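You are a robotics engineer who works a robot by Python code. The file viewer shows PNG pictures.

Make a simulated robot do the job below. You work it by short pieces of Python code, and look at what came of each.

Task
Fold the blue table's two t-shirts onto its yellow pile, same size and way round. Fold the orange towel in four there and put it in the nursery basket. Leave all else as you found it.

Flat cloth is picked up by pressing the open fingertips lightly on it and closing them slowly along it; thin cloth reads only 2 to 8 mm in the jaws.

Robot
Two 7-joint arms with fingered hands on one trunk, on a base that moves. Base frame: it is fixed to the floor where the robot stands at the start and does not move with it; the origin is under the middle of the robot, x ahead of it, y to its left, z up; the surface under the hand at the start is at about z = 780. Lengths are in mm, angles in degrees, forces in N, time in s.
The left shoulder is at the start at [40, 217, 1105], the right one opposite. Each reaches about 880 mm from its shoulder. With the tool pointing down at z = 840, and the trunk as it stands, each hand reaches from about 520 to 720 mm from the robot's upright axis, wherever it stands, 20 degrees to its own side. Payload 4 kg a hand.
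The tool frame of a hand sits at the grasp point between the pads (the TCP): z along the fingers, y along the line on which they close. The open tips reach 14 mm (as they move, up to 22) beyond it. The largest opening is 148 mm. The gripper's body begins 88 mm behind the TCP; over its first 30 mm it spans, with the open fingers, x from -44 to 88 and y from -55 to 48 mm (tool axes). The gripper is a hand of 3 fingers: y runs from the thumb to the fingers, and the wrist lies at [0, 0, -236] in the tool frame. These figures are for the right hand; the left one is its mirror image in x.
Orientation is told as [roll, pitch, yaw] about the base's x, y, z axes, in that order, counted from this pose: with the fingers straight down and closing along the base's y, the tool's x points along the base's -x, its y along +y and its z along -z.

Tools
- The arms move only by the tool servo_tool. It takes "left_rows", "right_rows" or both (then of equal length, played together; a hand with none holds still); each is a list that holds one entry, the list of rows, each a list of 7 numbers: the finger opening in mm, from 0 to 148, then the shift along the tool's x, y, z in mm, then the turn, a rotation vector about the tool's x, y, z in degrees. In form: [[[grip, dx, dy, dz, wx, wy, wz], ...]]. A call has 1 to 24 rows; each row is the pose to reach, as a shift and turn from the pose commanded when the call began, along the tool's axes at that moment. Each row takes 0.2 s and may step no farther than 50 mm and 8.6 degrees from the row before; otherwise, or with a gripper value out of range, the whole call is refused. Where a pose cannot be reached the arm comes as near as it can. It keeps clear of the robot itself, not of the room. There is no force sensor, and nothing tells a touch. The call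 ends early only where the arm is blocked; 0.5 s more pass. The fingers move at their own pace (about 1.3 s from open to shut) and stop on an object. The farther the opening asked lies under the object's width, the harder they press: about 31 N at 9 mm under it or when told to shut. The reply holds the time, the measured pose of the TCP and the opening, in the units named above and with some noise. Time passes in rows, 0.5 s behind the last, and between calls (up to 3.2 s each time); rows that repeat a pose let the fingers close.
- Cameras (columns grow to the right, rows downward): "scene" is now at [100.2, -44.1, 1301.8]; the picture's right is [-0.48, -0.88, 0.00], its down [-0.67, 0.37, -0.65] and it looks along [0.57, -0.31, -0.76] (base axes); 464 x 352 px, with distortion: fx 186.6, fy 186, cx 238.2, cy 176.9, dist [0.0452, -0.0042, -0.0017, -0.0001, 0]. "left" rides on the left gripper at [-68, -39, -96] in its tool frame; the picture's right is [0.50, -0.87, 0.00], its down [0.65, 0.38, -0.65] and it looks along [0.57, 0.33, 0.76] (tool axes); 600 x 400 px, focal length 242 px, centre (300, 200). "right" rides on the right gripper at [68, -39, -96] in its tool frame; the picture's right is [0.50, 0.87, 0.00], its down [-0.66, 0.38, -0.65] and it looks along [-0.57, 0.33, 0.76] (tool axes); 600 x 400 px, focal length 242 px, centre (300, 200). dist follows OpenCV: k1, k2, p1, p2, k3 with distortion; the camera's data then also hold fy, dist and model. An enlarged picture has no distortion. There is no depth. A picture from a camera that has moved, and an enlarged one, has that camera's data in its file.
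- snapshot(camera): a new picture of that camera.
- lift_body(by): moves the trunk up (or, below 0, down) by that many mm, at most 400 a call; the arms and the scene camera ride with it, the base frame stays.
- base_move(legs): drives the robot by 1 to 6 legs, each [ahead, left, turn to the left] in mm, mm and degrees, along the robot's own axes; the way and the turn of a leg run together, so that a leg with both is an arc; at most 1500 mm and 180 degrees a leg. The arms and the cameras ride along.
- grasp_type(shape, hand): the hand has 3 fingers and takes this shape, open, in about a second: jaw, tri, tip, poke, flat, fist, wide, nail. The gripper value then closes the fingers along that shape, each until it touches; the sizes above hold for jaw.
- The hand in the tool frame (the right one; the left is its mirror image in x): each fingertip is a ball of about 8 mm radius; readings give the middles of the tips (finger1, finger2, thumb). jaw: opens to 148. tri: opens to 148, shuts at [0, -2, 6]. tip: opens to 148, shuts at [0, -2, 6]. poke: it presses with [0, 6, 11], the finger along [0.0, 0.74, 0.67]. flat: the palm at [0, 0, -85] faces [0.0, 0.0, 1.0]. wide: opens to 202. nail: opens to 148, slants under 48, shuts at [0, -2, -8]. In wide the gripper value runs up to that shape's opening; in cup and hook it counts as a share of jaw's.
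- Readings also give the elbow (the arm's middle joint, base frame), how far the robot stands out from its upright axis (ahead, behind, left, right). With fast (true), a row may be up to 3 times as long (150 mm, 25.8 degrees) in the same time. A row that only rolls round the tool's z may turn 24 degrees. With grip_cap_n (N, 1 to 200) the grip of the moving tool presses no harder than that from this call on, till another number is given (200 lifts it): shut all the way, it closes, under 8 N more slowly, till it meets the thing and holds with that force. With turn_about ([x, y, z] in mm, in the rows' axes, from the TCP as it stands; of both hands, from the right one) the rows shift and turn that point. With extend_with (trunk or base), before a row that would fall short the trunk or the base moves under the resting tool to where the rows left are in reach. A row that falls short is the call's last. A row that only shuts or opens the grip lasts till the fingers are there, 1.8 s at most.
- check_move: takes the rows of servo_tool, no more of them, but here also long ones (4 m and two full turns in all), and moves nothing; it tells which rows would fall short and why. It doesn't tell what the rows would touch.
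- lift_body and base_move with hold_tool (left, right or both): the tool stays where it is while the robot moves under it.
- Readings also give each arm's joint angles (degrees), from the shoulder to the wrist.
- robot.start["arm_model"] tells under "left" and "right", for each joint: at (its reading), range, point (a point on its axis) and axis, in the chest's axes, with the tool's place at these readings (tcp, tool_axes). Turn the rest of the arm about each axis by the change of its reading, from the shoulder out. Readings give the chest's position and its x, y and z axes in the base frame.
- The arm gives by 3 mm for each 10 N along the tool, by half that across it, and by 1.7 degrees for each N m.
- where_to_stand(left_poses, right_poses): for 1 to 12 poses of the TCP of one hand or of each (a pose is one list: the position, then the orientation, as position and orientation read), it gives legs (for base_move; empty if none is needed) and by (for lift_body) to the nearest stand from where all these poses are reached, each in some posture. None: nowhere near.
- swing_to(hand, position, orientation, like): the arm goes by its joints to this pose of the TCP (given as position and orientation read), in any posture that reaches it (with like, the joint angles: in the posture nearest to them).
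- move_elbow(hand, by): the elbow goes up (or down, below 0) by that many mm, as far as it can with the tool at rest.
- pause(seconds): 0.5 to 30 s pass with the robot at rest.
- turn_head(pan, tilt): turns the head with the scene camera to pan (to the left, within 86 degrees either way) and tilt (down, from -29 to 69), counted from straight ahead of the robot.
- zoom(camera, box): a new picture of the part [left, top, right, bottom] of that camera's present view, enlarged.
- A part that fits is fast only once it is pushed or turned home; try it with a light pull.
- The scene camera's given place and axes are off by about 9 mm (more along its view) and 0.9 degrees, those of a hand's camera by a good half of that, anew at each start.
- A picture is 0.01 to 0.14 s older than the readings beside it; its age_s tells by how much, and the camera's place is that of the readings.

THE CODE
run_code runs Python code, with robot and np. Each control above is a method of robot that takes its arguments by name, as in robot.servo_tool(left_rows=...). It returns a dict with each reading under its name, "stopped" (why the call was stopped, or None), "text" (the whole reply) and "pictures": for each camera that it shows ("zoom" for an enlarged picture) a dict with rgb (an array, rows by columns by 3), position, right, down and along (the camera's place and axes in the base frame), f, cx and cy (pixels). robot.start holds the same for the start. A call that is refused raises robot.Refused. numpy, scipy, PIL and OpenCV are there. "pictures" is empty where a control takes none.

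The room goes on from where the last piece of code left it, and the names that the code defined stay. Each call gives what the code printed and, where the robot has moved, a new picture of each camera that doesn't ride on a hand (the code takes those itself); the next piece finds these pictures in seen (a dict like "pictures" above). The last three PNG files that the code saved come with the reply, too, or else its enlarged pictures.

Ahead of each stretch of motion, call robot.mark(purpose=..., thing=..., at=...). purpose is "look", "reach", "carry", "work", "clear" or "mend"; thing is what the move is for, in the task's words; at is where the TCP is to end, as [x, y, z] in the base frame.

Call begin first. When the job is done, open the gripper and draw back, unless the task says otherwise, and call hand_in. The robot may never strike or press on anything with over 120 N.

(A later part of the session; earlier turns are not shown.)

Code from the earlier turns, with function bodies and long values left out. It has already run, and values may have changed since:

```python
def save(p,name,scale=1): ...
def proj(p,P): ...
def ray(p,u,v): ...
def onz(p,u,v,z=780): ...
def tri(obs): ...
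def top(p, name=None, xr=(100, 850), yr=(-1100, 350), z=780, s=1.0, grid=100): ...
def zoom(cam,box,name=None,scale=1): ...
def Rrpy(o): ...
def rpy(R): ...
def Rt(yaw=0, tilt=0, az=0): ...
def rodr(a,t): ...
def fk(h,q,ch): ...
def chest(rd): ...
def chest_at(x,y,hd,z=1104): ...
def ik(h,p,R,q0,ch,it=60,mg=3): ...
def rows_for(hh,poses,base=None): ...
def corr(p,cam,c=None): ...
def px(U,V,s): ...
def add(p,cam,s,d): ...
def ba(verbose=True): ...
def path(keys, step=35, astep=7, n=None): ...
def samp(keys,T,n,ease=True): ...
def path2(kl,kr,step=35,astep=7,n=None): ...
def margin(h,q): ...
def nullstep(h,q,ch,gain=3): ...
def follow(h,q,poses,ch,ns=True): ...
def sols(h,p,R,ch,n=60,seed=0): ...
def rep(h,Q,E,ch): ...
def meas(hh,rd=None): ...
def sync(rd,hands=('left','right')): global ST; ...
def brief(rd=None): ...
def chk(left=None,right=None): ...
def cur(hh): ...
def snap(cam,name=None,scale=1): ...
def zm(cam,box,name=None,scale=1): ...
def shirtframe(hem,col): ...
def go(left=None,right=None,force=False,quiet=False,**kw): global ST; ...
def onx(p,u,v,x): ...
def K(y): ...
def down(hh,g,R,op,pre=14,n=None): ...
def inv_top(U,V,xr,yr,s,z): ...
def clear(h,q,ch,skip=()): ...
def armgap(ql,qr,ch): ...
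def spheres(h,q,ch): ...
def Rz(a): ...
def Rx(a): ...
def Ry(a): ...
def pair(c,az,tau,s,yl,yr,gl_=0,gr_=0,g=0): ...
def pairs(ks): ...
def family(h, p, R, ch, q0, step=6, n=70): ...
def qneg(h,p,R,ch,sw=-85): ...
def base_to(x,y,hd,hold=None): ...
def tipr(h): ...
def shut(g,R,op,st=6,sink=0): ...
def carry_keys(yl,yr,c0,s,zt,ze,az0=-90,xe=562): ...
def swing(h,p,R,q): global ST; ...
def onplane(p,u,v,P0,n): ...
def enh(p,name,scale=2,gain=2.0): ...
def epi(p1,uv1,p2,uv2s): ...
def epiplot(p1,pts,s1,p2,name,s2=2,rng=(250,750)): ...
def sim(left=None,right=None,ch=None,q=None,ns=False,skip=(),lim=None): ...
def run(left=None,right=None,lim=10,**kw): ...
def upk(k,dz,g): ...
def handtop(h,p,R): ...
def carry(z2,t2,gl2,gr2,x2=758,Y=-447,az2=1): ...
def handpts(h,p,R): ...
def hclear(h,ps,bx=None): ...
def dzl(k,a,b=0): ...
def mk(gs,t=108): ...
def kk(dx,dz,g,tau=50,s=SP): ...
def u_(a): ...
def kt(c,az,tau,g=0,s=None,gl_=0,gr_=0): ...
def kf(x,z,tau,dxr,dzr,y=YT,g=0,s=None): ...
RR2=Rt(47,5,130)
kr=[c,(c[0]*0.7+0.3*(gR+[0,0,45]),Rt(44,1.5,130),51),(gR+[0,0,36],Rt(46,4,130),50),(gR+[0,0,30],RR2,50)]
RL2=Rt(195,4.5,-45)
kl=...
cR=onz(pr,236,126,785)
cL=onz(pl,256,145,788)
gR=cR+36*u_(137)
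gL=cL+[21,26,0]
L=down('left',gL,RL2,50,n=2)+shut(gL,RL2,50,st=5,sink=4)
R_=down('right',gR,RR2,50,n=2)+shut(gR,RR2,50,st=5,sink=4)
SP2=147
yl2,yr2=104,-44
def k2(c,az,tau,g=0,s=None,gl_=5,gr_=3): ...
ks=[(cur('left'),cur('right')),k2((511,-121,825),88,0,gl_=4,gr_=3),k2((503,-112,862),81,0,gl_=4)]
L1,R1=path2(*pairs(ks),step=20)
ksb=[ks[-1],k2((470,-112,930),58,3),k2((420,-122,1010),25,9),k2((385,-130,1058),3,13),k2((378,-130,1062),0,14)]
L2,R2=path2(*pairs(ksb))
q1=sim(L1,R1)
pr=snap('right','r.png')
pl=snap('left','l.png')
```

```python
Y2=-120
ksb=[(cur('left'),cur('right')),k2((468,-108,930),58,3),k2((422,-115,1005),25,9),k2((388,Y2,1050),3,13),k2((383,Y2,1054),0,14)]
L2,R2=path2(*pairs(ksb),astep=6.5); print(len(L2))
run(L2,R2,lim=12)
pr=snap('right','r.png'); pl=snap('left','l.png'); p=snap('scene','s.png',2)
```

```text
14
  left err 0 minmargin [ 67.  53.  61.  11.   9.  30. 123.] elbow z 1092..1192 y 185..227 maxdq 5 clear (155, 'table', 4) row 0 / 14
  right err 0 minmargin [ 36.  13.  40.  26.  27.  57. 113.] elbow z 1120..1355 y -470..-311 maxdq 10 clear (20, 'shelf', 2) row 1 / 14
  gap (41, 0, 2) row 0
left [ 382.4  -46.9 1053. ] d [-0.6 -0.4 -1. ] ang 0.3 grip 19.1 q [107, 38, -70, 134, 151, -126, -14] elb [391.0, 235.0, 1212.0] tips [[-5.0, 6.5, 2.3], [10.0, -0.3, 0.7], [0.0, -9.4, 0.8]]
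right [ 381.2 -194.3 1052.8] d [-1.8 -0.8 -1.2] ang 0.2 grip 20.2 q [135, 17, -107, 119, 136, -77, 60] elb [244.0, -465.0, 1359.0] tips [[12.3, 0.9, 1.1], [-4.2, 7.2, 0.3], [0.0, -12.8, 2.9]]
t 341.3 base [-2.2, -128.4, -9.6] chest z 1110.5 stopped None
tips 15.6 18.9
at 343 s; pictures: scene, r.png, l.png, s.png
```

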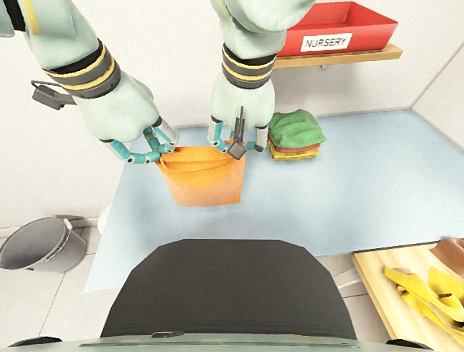

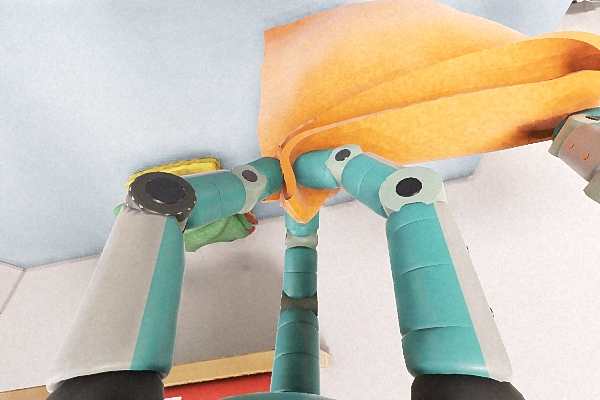

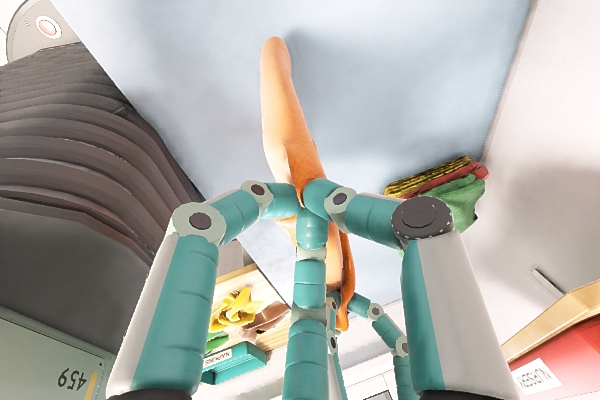

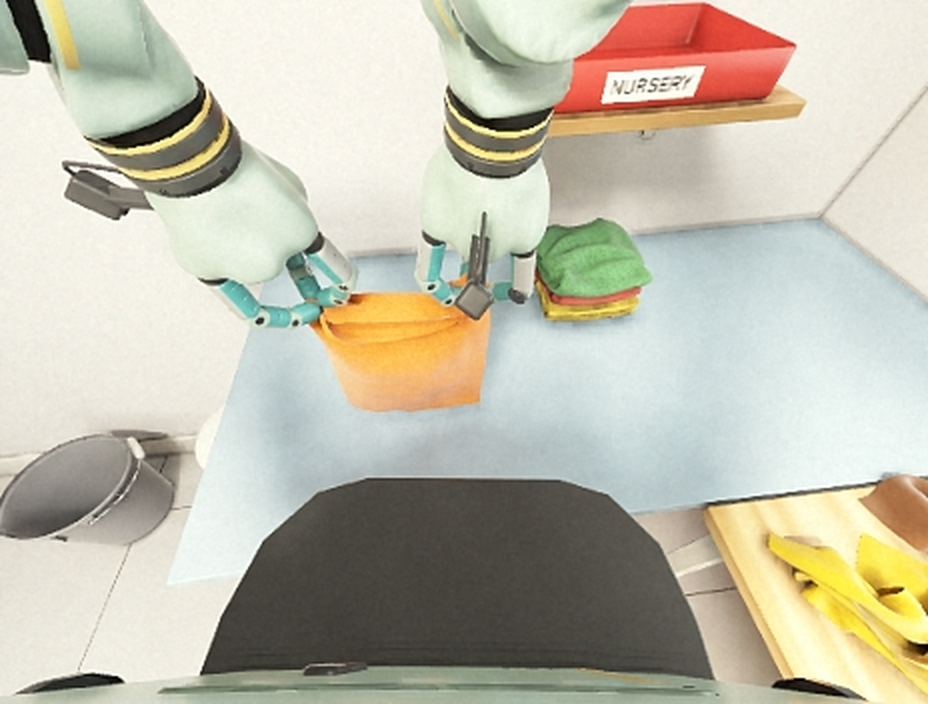

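```python
print('left bottom',tri([(p,353/2,408/2),(pl,274,37)]))
print('right bottom',tri([(p,479/2,403/2),(pr,264,31)]))
z1=zm('scene',[145,130,260,220],'a.png',2)
```

```text
left bottom (array([425.1, -19.5, 792.2]), array([4.1, 4.1]))
right bottom (array([ 390.1, -206.9,  809.3]), array([0., 0.]))
at 344 s; pictures: a.png
```

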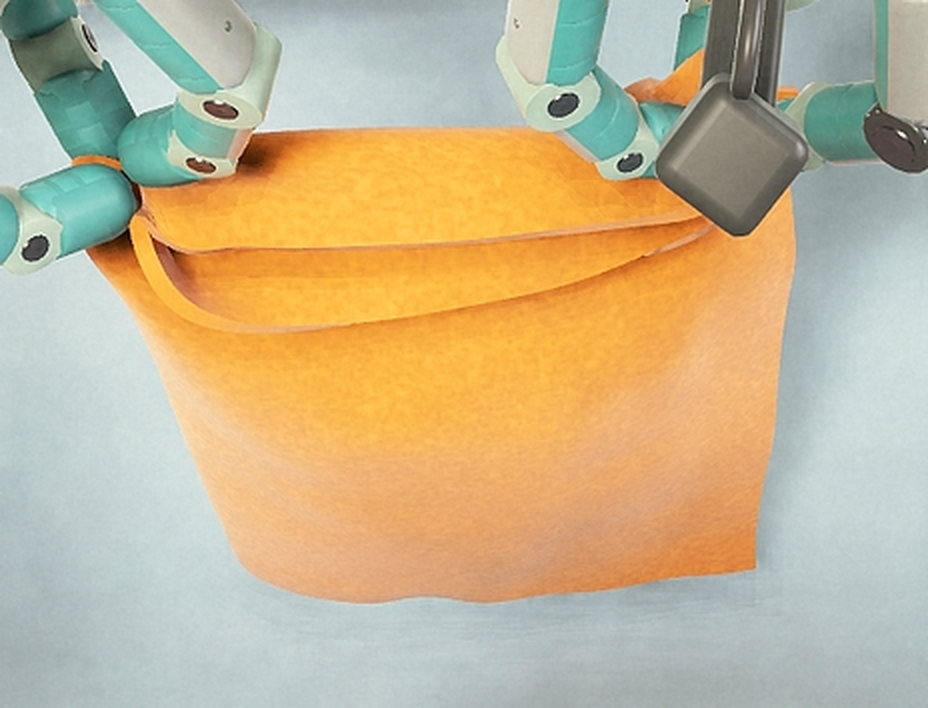

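```python
def kg(x,z,tau,dxl,dzl_,y=Y2,g=0):
    k=k2((x,y,z),0,tau,g=g); return ((k[0][0]+[dxl,0,dzl_],k[0][1],g),k[1])
ks=[(cur('left'),cur('right')),kg(394,1028,13,0,12),kg(425,994,11,2,12),kg(470,950,8,4,12),kg(507,910,5,4,12),kg(492,882,2,0,11),kg(456,856,0,-4,8)]
L2,R2=path2(*pairs(ks),step=20); print(len(L2))
run(L2,R2,lim=12)
pr=snap('right','r.png'); pl=snap('left','l.png'); z1=zm('scene',[150,120,280,230],'a.png',2)
```

```text
16
  left err 0 minmargin [ 64.  59.  77.  12.  14.  31. 132.] elbow z 1019..1204 y 223..239 maxdq 4 clear (146, 'table', 4) row 15 / 16
  right err 0 minmargin [ 37.  32.  31.  26.  30.  85. 113.] elbow z 1199..1351 y -462..-430 maxdq 5 clear (41, 'shelf', 0) row 11 / 16
  gap (51, 5, 5) row 0
left [450.9 -47.4 863.8] d [-1.1 -0.9 -0.2] ang 0.5 grip 18.5 q [71, 39, -66, 119, 128, -128, -35] elb [394.0, 237.0, 1022.0] tips [[-5.0, 6.5, 2.3], [9.7, 0.3, 1.5], [0.0, -9.4, 0.8]]
right [ 454.2 -194.   855.4] d [-1.8 -0.5 -0.6] ang 0.5 grip 19.7 q [106, 10, -116, 99, 125, -74, 47] elb [343.0, -443.0, 1200.0] tips [[12.8, 1.3, 2.2], [-3.1, 5.4, 0.1], [0.1, -12.9, 4.3]]
t 347.3 base [-2.3, -128.4, -9.6] chest z 1109.5 stopped None
tips 15.5 18.3
at 347 s; pictures: scene, r.png, l.png, a.png
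```

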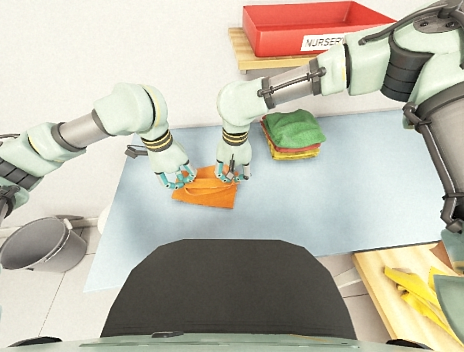

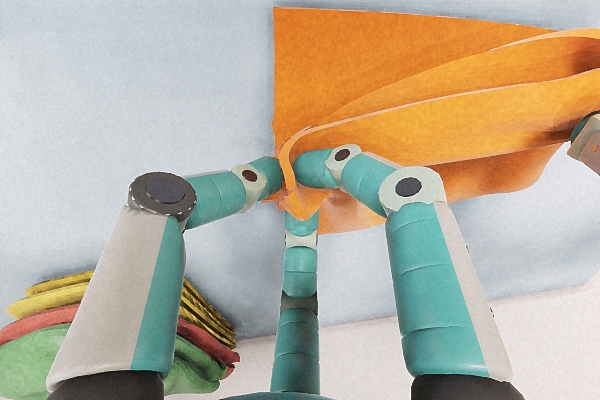

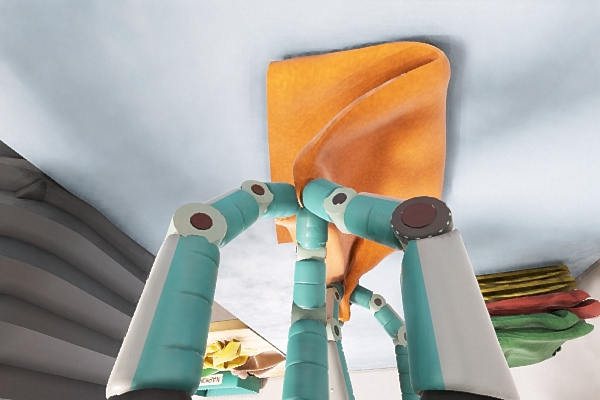

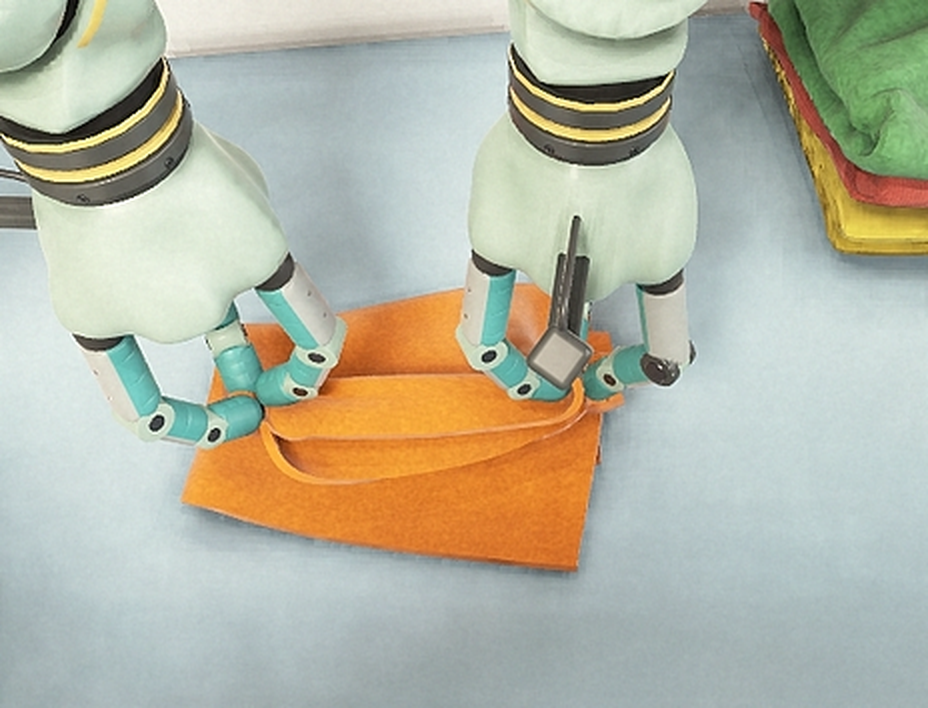

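```python
print('L corner',tri([(z1,183/2,500/2),(pl,268,63)]),onz(pl,268,63,790).round())
print('R corner',tri([(z1,578/2,567/2),(pr,274,8)]),onz(pr,274,8,790).round())
print('left side',[onz(pl,u,v,788).round() for u,v in ((330,54),(400,42),(435,47),(450,70))])
print('far fold (left cam)',[onz(pl,u,v,795).round() for u,v in ((450,70),(447,120),(443,195))])
print('right side',[onz(pr,u,v,788).round() for u,v in ((274,60),(274,120),(277,170))])
print('far (right cam)',[onz(pr,u,v,795).round() for u,v in ((270,198),(325,233),(380,226),(520,190))])
top(z1,'b.png',xr=(340,620),yr=(-260,40),z=790,s=2.7,grid=50)
a=zm('left',[250,20,470,220],'l.png',1.5); b=zm('right',[230,100,400,260],'r.png',1.5)
```

```text
L corner (array([ 4.473e+02, -2.000e-01,  7.907e+02]), array([0.4, 0.4])) [447.  -0. 790.]
R corner (array([ 384.4, -185.2,  784.3]), array([1., 1.])) [ 384. -184.  790.]
left side [array([483.,  -6., 788.]), array([523., -12., 788.]), array([543., -20., 788.]), array([554., -37., 788.])]
far fold (left cam) [array([550., -33., 795.]), array([553., -67., 795.]), array([ 560., -146.,  795.])]
right side [array([ 407., -192.,  788.]), array([ 442., -203.,  788.]), array([ 481., -213.,  788.])]
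far (right cam) [array([ 502., -226.,  795.]), array([ 559., -189.,  795.]), array([ 566., -136.,  795.]), array([557., -13., 795.])]
at 347 s; pictures: b.png, l.png, r.png
```

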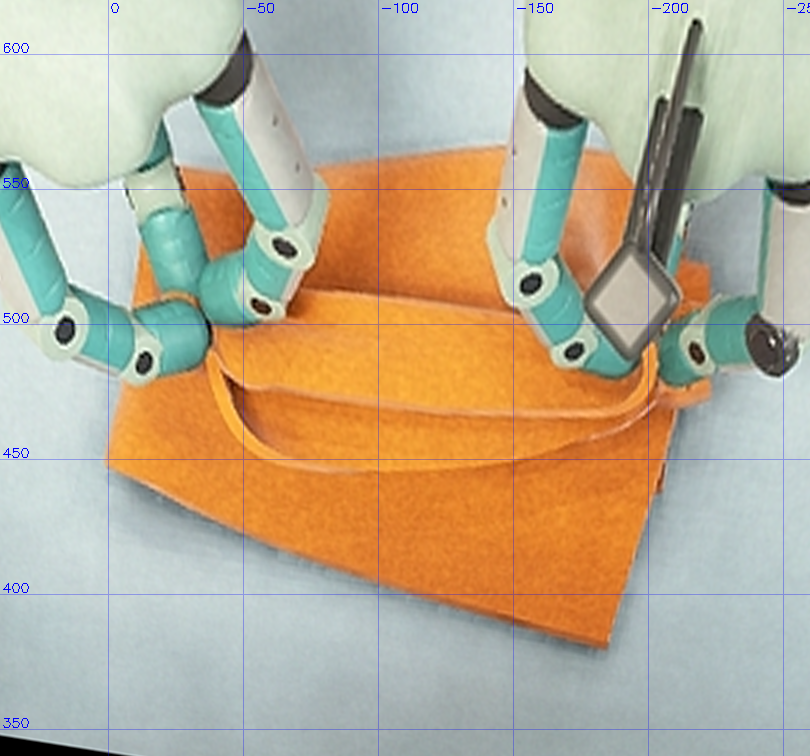

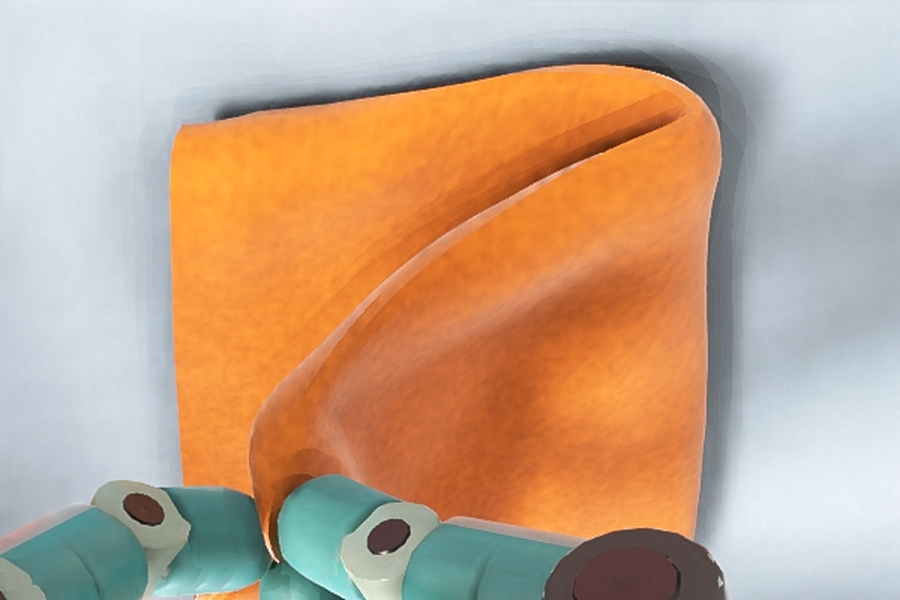

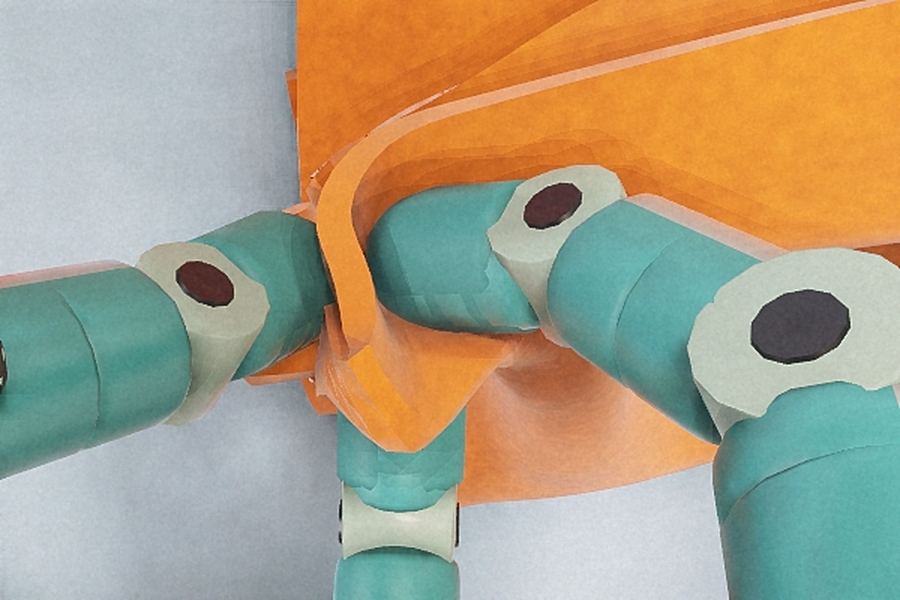

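```python
print('L1 corner',onz(b,287/1.5,72/1.5,785).round())
def kh(xl,yl_,zl,xr,zr,tau,g=0):
    dy=np.sqrt(max(SP2**2-(xl-xr)**2-(zl-zr)**2,100)); az=np.degrees(np.arctan2(-(xl-xr),dy))
    k=k2((0,0,0),az*0.5,tau,g=g); return ((np.array([xl,yl_,zl],float),k[0][1],g),(np.array([xr,yl_-dy,zr],float),k[1][1],g))
ks=[(cur('left'),cur('right')),kh(505,-40,925,500,918,10),kh(575,-30,938,562,930,20),kh(624,-24,902,606,896,26)]
L2,R2=path2(*pairs(ks),step=22); print(len(L2)); q1=sim(L2,R2); print(q1, chk(L2,R2)); sim(L2,R2,ns=True)
```

```text
L1 corner [ 442. -205.  785.]
11
  left err 0 minmargin [ 92.  55.  81.  27.  35.  30. 104.] elbow z 978..1057 y 210..236 maxdq 7 clear (130, 'table', 8) row 10 / 11
  right err 0 minmargin [ 58.  26.  31.  46.  38.  89. 122.] elbow z 1199..1238 y -440..-394 maxdq 4 clear (41, 'shelf', 0) row 10 / 11
  gap (51, 5, 5) row 0
{'left': array([  62.,   32.,  -45.,  102.,   96., -129.,  -68.]), 'right': array([ 106.,    3., -116.,   82.,  102.,  -67.,   50.])} every row is in reach
  left err 0 minmargin [ 87.  62.  75.  27.  36.  37. 102.] elbow z 1034..1083 y 238..247 maxdq 6 clear (156, 'wall', 5) row 10 / 11
  right err 0 minmargin [ 62.  30.  33.  46.  39.  75. 119.] elbow z 1125..1212 y -445..-416 maxdq 5 clear (41, 'shelf', 0) row 10 / 11
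  gap (51, 5, 5) row 0
at 347 s; pictures: scene
```

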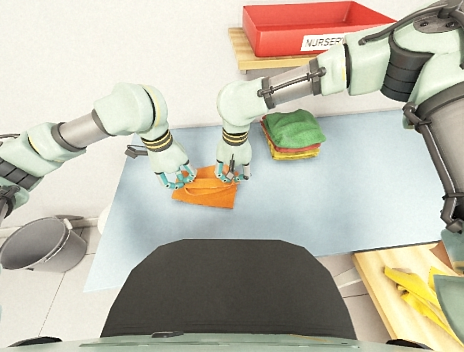

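```python
robot.mark(purpose='mend',thing='orange towel',at=[606,-170,896])
run(L2,R2,lim=12)
pr=snap('right','r.png'); pl=snap('left','l.png'); z1=zm('scene',[150,110,280,220],'a.png',2)
```

```text
left err 0 minmargin [ 92.  55.  81.  27.  35.  30. 104.] elbow z 978..1057 y 210..236 maxdq 7 clear (130, 'table', 8) row 10 / 11
  right err 0 minmargin [ 58.  26.  31.  46.  38.  89. 122.] elbow z 1199..1238 y -440..-394 maxdq 4 clear (41, 'shelf', 0) row 10 / 11
  gap (51, 5, 5) row 0
left [623.7 -23.6 901.8] d [-0.3  0.4 -0.2] ang 0.2 grip 13.7 q [62, 33, -45, 104, 96, -128, -67] elb [390.0, 212.0, 980.0] tips [[-1.1, 7.5, 0.9], [8.4, -6.2, 0.2], [-0.7, -8.0, 2.2]]
right [ 604.5 -170.4  896.3] d [-1.5 -0.6  0.3] ang 0.3 grip 19.5 q [106, 3, -115, 84, 102, -68, 51] elb [353.0, -399.0, 1202.0] tips [[12.8, 1.3, 2.2], [-3.4, 6.4, 1.7], [-0.2, -13.0, 3.1]]
t 350.2 base [-2.4, -128.4, -9.6] chest z 1110.4 stopped None
tips 13.9 18.7
at 350 s; pictures: scene, r.png, l.png, a.png
```

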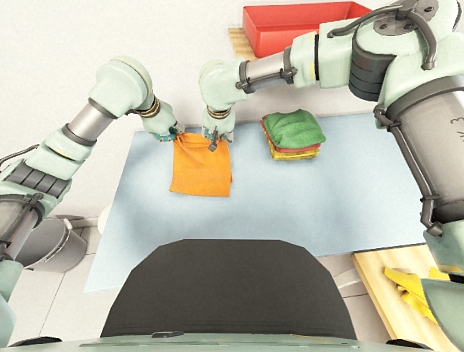

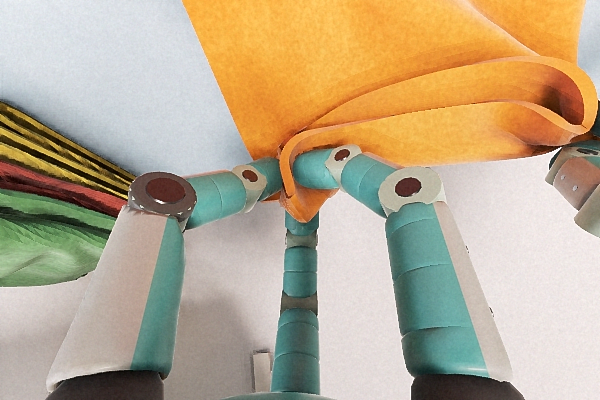

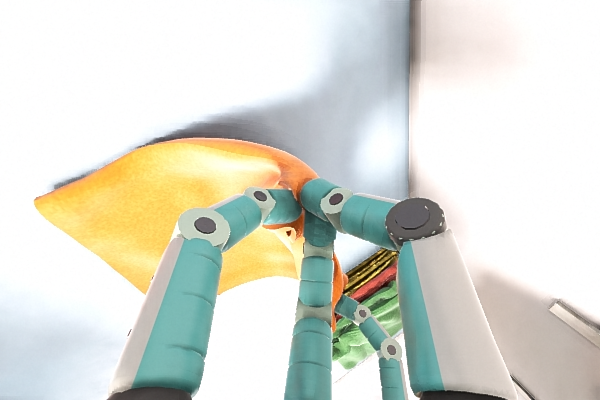

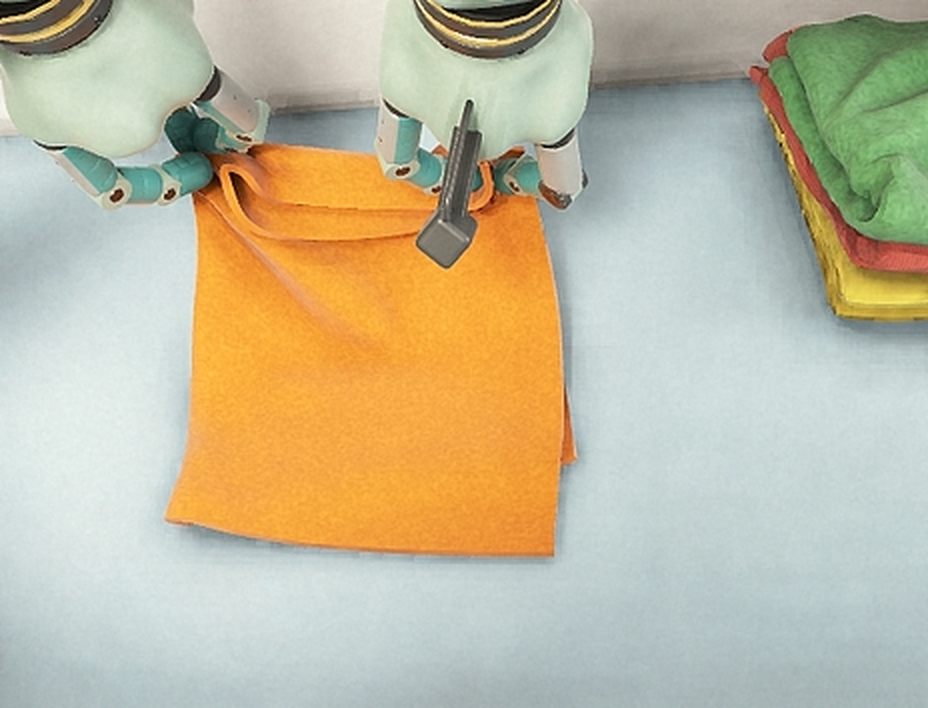

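```python
z2=zm('scene',[212,162,248,202],'a.png',2)
top(z1,'b.png',xr=(380,700),yr=(-260,40),z=788,s=2.7,grid=50)
a=zm('left',[240,140,380,270],'l.png',1.5)
print([onz(z1,u/2,v/2,787).round() for u,v in ((167,520),(553,554),(577,460),(561,462),(562,370))])
```

```text
[array([479.,  10., 787.]), array([ 428., -180.,  787.]), array([ 484., -200.,  787.]), array([ 484., -191.,  787.]), array([ 547., -201.,  787.])]
at 350 s; pictures: a.png, b.png, l.png
```

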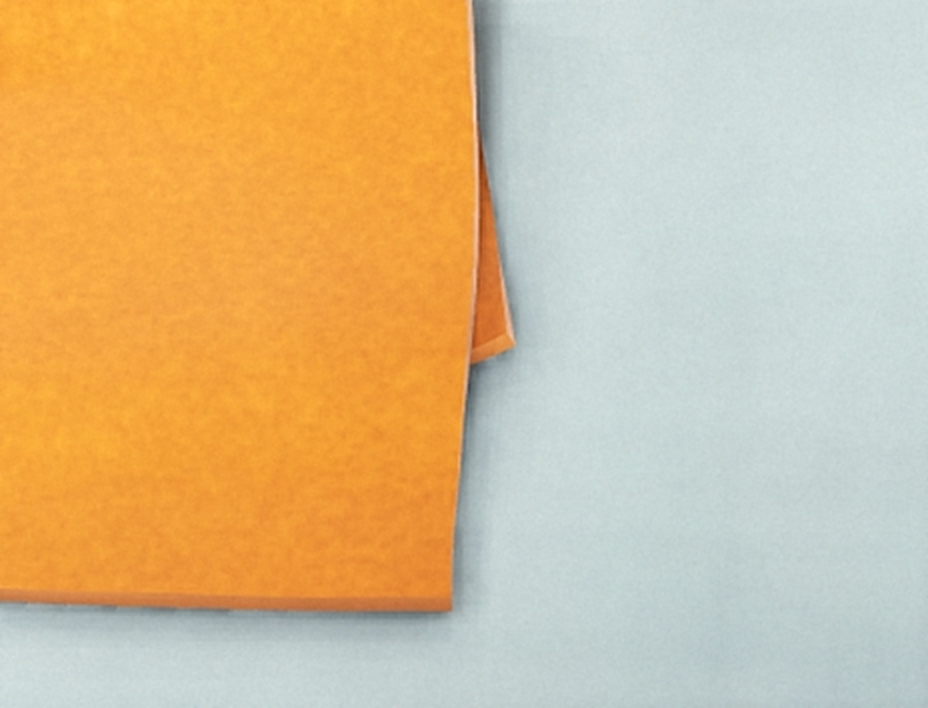

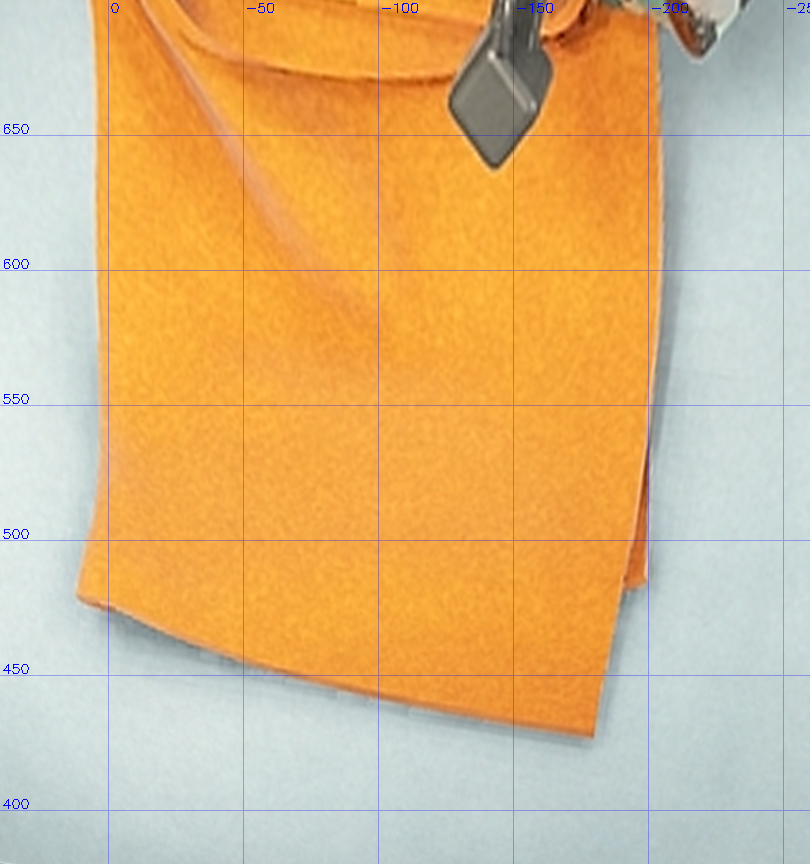

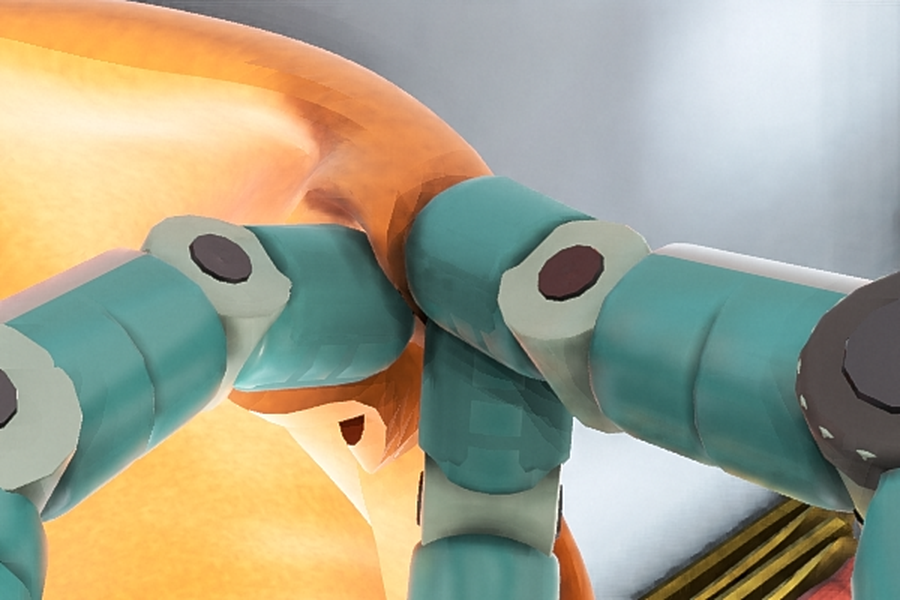

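```python
ks=[(cur('left'),cur('right')),kh(626,8,975,613,968,27),kh(622,36,1050,618,1040,28),kh(616,40,1056,614,1044,28),kh(590,40,1022,588,1010,24),kh(520,40,955,518,945,15),kh(440,40,885,440,878,6),kh(378,40,828,386,826,0),kh(366,40,808,378,808,0)]
L2,R2=path2(*pairs(ks),step=25); print(len(L2)); q1=sim(L2,R2); print(q1, chk(L2,R2)); sim(L2,R2,ns=True)
print(hclear('right',R2))
```

```text
24
  left err 0 minmargin [ 86.  56.  86.   6.  35.  25. 105.] elbow z 985..1099 y 214..329 maxdq 4 clear (90, 'table', 4) row 23 / 24
  right err 0 minmargin [ 53.  19.  30.  39.  41.  84. 109.] elbow z 1179..1267 y -391..-340 maxdq 3 clear (43, 'shelf', 0) row 0 / 24
  gap (51, 5, 5) row 0
{'left': array([  54.,   55.,  -61.,  138.,  117., -122.,  -36.]), 'right': array([ 103.,   -2., -117.,  105.,  114.,  -67.,   63.])} every row is in reach
  left err 0 minmargin [ 77.  57.  57.   6.  43.  37. 105.] elbow z 992..1131 y 218..338 maxdq 4 clear (90, 'table', 4) row 23 / 24
  right err 0 minmargin [61. 20. 34. 39. 47. 59. 95.] elbow z 1050..1228 y -398..-351 maxdq 3 clear (43, 'shelf', 0) row 0 / 24
  gap (51, 5, 5) row 0
{'table': (16, 23, 16)}
at 350 s; pictures: scene
```

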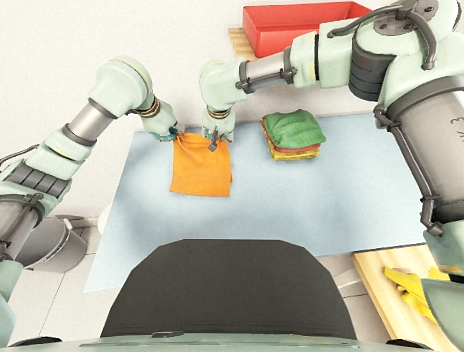

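```python
ks=[(cur('left'),cur('right')),kh(628,6,975,615,968,27),kh(626,30,1050,622,1040,28),kh(620,32,1056,618,1044,28),kh(594,32,1022,592,1010,24),kh(524,32,955,522,945,15),kh(446,32,885,446,878,6),kh(398,32,838,402,836,1)]
L2,R2=path2(*pairs(ks),step=24); print(len(L2))
robot.mark(purpose='mend',thing='orange towel',at=[380,-40,808])
run(L2,R2,lim=12)
pr=snap('right','r.png'); pl=snap('left','l.png'); z1=zm('scene',[110,125,270,250],'a.png',2)
```

```text
22
  left err 0 minmargin [ 86.  56.  86.  11.  36.  25. 105.] elbow z 986..1100 y 214..317 maxdq 4 clear (120, 'table', 4) row 21 / 22
  right err 0 minmargin [ 54.  19.  32.  41.  42.  84. 112.] elbow z 1196..1266 y -391..-346 maxdq 3 clear (43, 'shelf', 0) row 0 / 22
  gap (51, 5, 5) row 0
left [397.   32.  837.8] d [-1.   0.  -0.2] ang 0.2 grip 12.8 q [62, 53, -62, 134, 123, -124, -38] elb [334.0, 318.0, 1009.0] tips [[0.7, 8.5, 1.3], [9.2, -7.1, 0.5], [0.1, -6.9, 1.3]]
right [ 400.3 -114.8  834.8] d [-1.7  0.1 -1.2] ang 0.3 grip 19.5 q [106, 0, -116, 104, 118, -69, 62] elb [356.0, -375.0, 1199.0] tips [[12.9, 0.2, 1.6], [-3.5, 6.7, 0.0], [0.3, -13.1, 4.9]]
t 355.4 base [-2.3, -128.4, -9.6] chest z 1109.7 stopped None
tips 14.1 19.0
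at 356 s; pictures: scene, r.png, l.png, a.png
```

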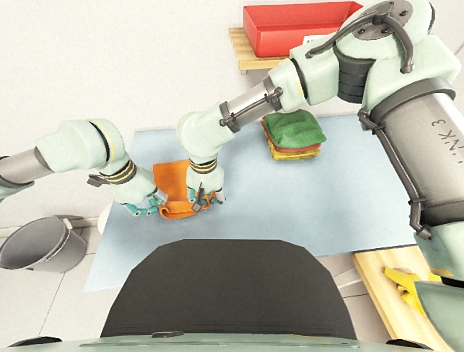

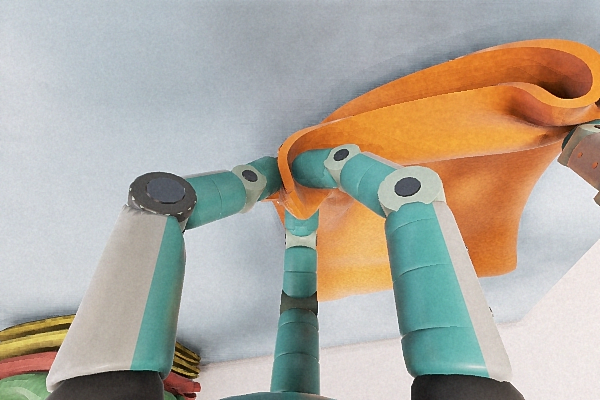

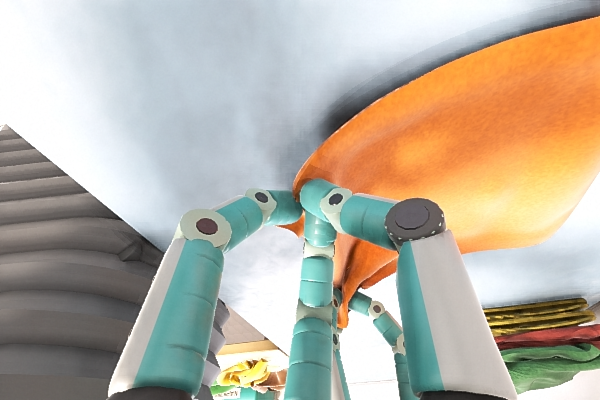

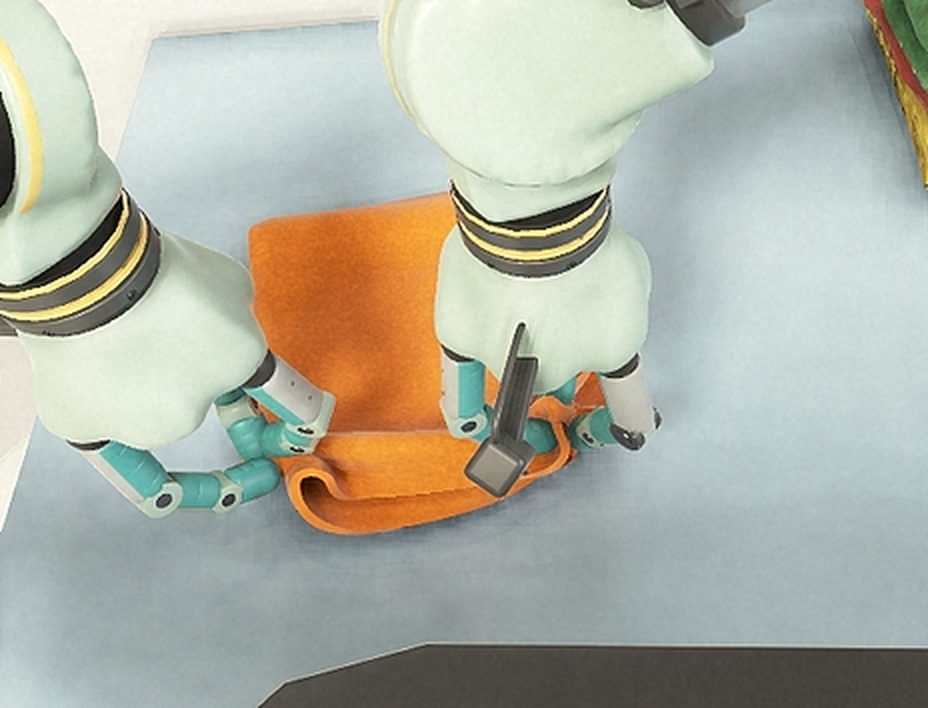

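```python
print([onz(z1,u/2,v/2,790).round() for u,v in ((250,225),(450,193))],[onz(pr,u,v,790).round() for u,v in ((516,272),(320,300))])
eL=np.array([370,38,806.]); eR=np.array([380,-117,806.]); RL=Rt(104,3,-90); RR=Rt(-44,2,90)
L,R_=path2([cur('left'),(eL+[8,-1,10],RL,0),(eL,RL,0)],[cur('right'),(eR+[6,0,9],RR,0),(eR,RR,0)],step=16)
for dz,g in ((0,14),(0,28),(0.5,41),(2,50),(6,54),(20,54)):
    L.append((eL+[0,0,dz],RL,g)); R_.append((eR+[0,0,dz],RR,g))
kl=[L[-1],(eL+[4,8,55],RL,52),(np.array([385,70,885.]),Rt(112,3,-90),50)]
kr=[R_[-1],(eR+[10,-8,52],Rt(-36,1,90),52),(np.array([440,-165,880.]),Rt(-5),46),(np.array([500,-185,872.]),Rt(15),42)]
kl.insert(2,((kl[1][0]+kl[2][0])/2,Rt(108,3,-90),51))
La,Ra=path2(kl,kr,astep=7.8)
run(L+La,R_+Ra,lim=12)
pr=snap('right','r.png'); pl=snap('left','l.png'); z1=zm('scene',[120,135,260,245],'a.png',2)
```

```text
[array([600.,  73., 790.]), array([609., -52., 790.])] [array([623.,  93., 790.]), array([ 609., -134.,  790.])]
  left err 0 minmargin [ 98.  76.  82.   7.  29.  38. 135.] elbow z 988..1055 y 319..347 maxdq 5 clear (88, 'table', 4) row 2 / 18
  right err 0 minmargin [ 62.  22.  29.  37.  36.  69. 107.] elbow z 1156..1213 y -423..-366 maxdq 11 clear (37, 'shelf', 0) row 17 / 18
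  gap (54, 5, 5) row 0
left [384.4  70.5 884.4] d [-0.6  0.5 -0.6] ang 0.4 grip 51.2 q [71, 60, -64, 136, 134, -125, -30] elb [319.0, 348.0, 1057.0] tips [[-28.9, 16.8, 6.2], [27.7, 17.2, 5.9], [0.3, -32.7, 5.6]]
right [ 498.4 -185.3  870.8] d [-1.6 -0.3 -1.2] ang 0.2 grip 42.0 q [98, 7, -103, 85, 128, -94, -11] elb [356.0, -425.0, 1158.0] tips [[24.1, 13.8, 5.4], [-24.2, 13.9, 4.9], [-0.1, -29.0, 5.7]]
t 361.4 base [-2.3, -128.4, -9.6] chest z 1110.0 stopped None
tips 57.0 48.9
at 361 s; pictures: scene, r.png, l.png, a.png
```

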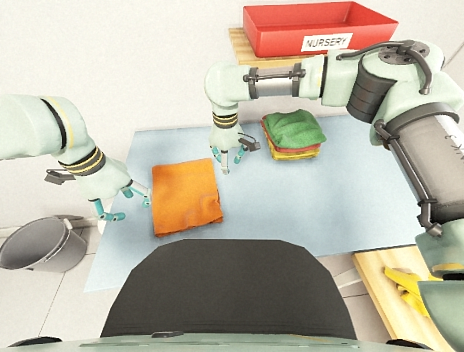

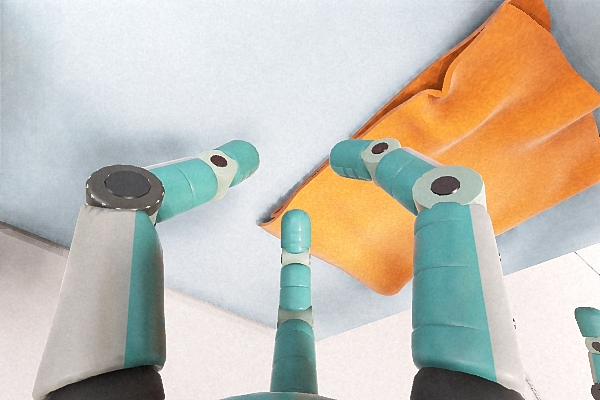

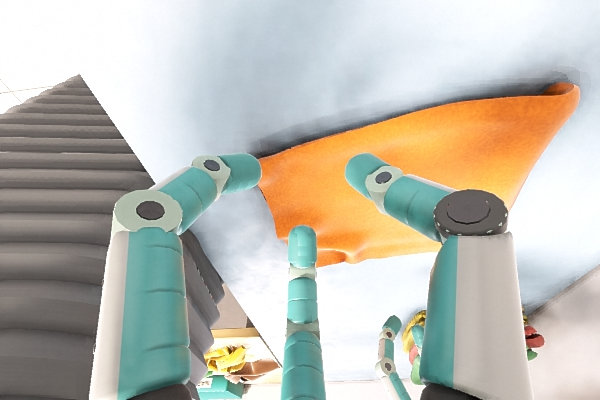

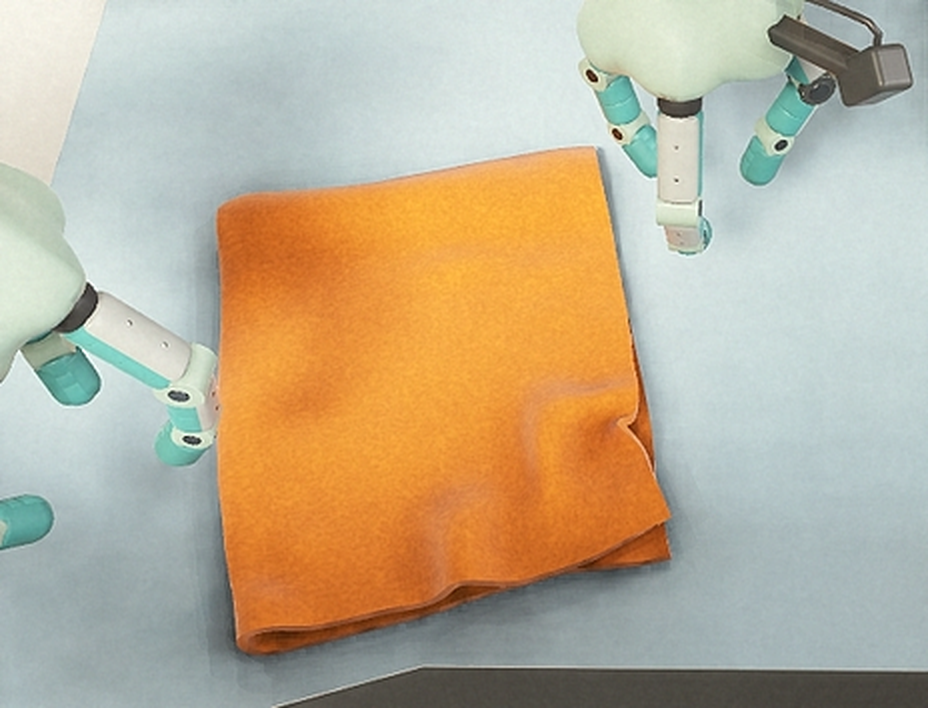

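```python
top(z1,'b.png',xr=(320,650),yr=(-200,120),z=789,s=2.7,grid=50)
b=zm('right',[240,150,420,305],'r.png',1.5)
c=zm('right',[380,0,600,170],'c.png',1.5)
print([onz(z1,u/2,v/2,789).round() for u,v in ((218,212),(597,148),(669,518),(670,558),(243,652))])
print('far right',onz(pr,258,225,785).round())
```

```text
[array([587.,  75., 789.]), array([ 603., -136.,  789.]), array([ 363., -152.,  789.]), array([ 343., -150.,  789.]), array([329.,  35., 789.])]
far right [ 610. -134.  785.]
at 361 s; pictures: b.png, r.png, c.png
```

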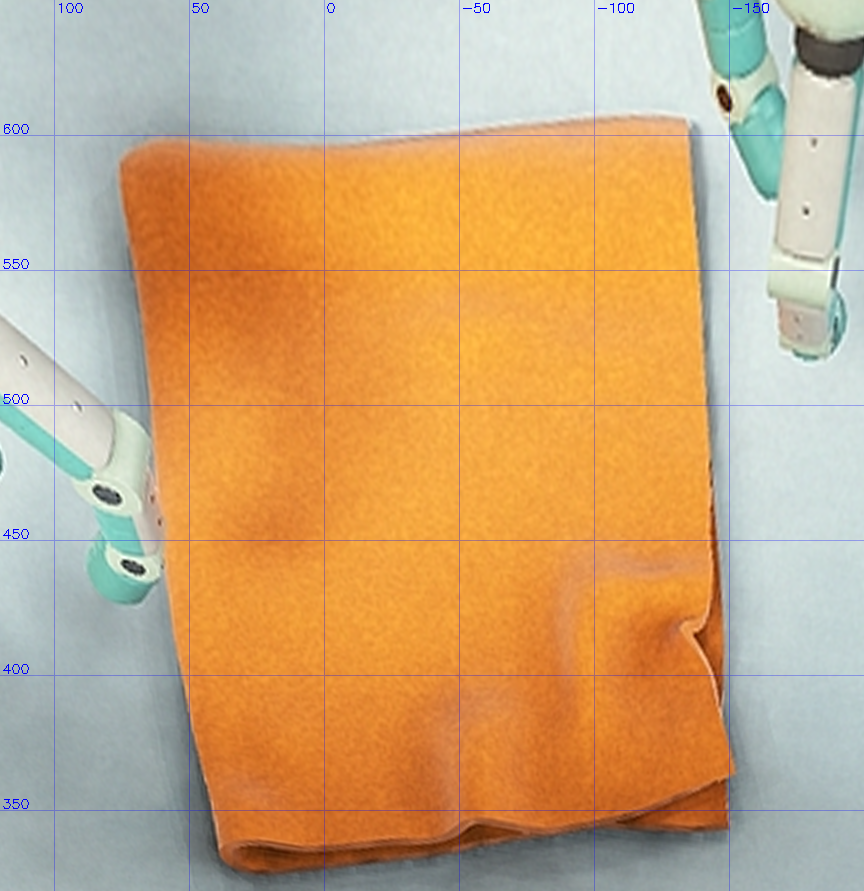

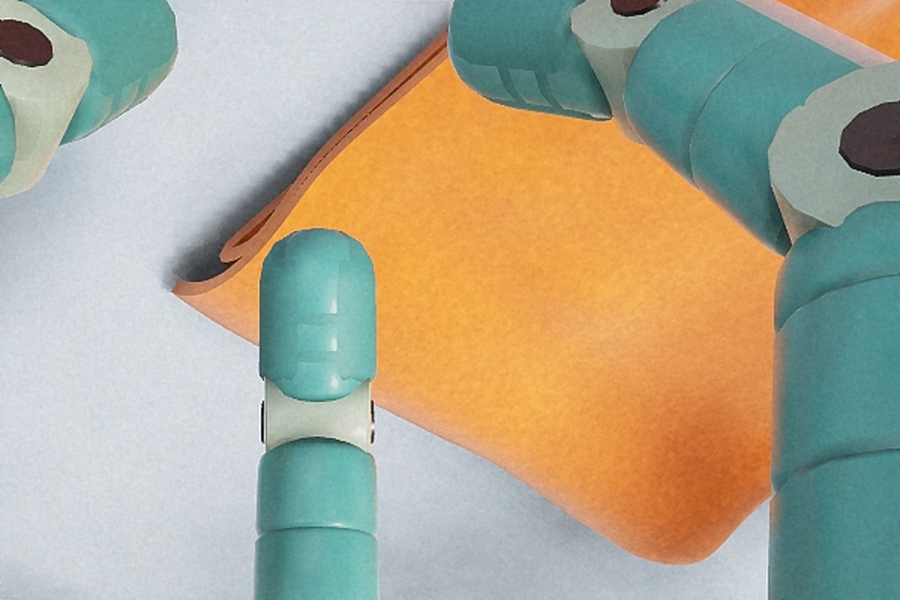

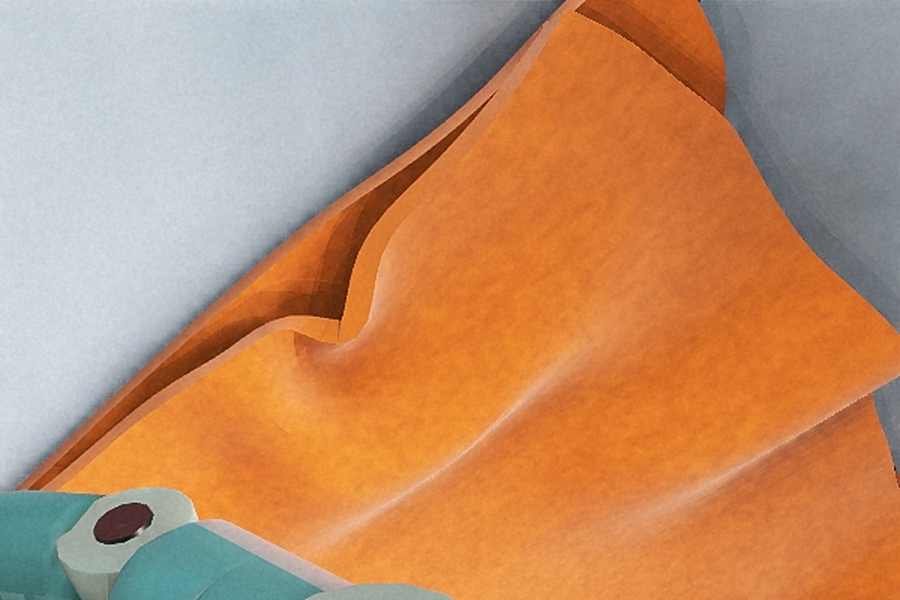

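```python
gL=np.array([357,16,797.]); RL3=Rt(112,2,-60)
gR=np.array([366,-125,796.]); RR3=Rt(-43,5,47)
kl=[cur('left'),(np.array([372,45,862.]),Rt(112,2.5,-75),50),(gL+[0,0,32],RL3,50)]
kr=[cur('right'),(np.array([420,-150,858.]),Rt(-22,3,47),48),(gR+[0,0,32],RR3,50)]
L,R_=path2(kl,kr,astep=7.8); print(len(L)); q1=sim(L,R_); print(q1)
def kj(x,z,tau,g=0,y=-54,az=4,s=142): return pair((x,y,z),az,tau,s,108,-47,3,3,g=g)
ks=[((gL,RL3,0),(gR,RR3,0)),kj(362,860,-5),kj(364,935,-14),kj(420,915,-24),kj(480,850,-30),kj(500,815,-28)]
Lf,Rf=path2(*pairs(ks)); print(sim(Lf,Rf,q=q1)); print(chk(*pairs([(L[-1],R_[-1])]+ks)))
robot.mark(purpose='reach',thing='orange towel',at=gR.tolist())
run(L,R_,lim=12)
pr=snap('right','r.png'); pl=snap('left','l.png')
```

```text
9
  left err 0 minmargin [ 98.  72.  76.   4.  29.  39. 142.] elbow z 1011..1054 y 297..346 maxdq 3 clear (111, 'table', 4) row 8 / 9
  right err 0 minmargin [ 64.  25.  31.  30.  36.  71. 100.] elbow z 1160..1199 y -423..-384 maxdq 12 clear (45, 'shelf', 0) row 0 / 9
  gap (42, 5, 5) row 8
{'left': array([  66.,   49.,  -71.,  140.,  123., -125.,  -17.]), 'right': array([ 106.,    2., -116.,  114.,  109.,  -67.,   72.])}
  left err 0 minmargin [ 86.  59.  73.   6.   4.  25. 121.] elbow z 998..1090 y 225..302 maxdq 12 clear (84, 'table', 4) row 10 / 11
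  right err 8 minmargin [ 58.   3.  30.  18.   3.  26. 103.] elbow z 1061..1242 y -389..-249 maxdq 19 clear (27, 'shelf', 2) row 7 / 11
  gap (43, 5, 5) row 0
{'left': array([  70.,   36.,  -70.,   78.,  150., -139.,  -51.]), 'right': array([  81.,  -20.,  -90.,   20.,  149., -133.,   35.])}
right hand would fall short: row 7 (row 7: joint 2 at its end (1 is at the shoulder); short by 18.0 mm and 1.0 degrees; no clear posture reaches the last pose from here; it does with the base 100.0 mm ahead and 0.0 to the left; it does with the tool turned by [10.0, -10.0, -5.0] degrees about the base axes; with extend_with the robot looks for a place from which the rows are in reach)
  left err 0 minmargin [ 98.  72.  76.   4.  29.  39. 142.] elbow z 1011..1054 y 297..346 maxdq 3 clear (111, 'table', 4) row 8 / 9
  right err 0 minmargin [ 64.  25.  31.  30.  36.  71. 100.] elbow z 1160..1199 y -423..-384 maxdq 12 clear (45, 'shelf', 0) row 0 / 9
  gap (42, 5, 5) row 8
left [357.1  16.5 828.4] d [ 0.1  0.5 -0.6] ang 0.4 grip 51.4 q [65, 49, -71, 141, 123, -126, -16] elb [354.0, 296.0, 1013.0] tips [[-28.9, 16.8, 6.2], [29.2, 16.7, 6.0], [0.3, -32.7, 5.6]]
right [ 365.9 -124.8  826.3] d [-0.1  0.2 -1.7] ang 0.2 grip 50.0 q [106, 1, -116, 114, 108, -67, 73] elb [355.0, -384.0, 1199.0] tips [[28.0, 15.7, 5.4], [-28.5, 16.2, 6.7], [-0.3, -32.9, 5.7]]
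t 364.6 base [-2.3, -128.4, -9.6] chest z 1110.7 stopped None
tips 57.6 56.5
at 365 s; pictures: scene, r.png, l.png
```

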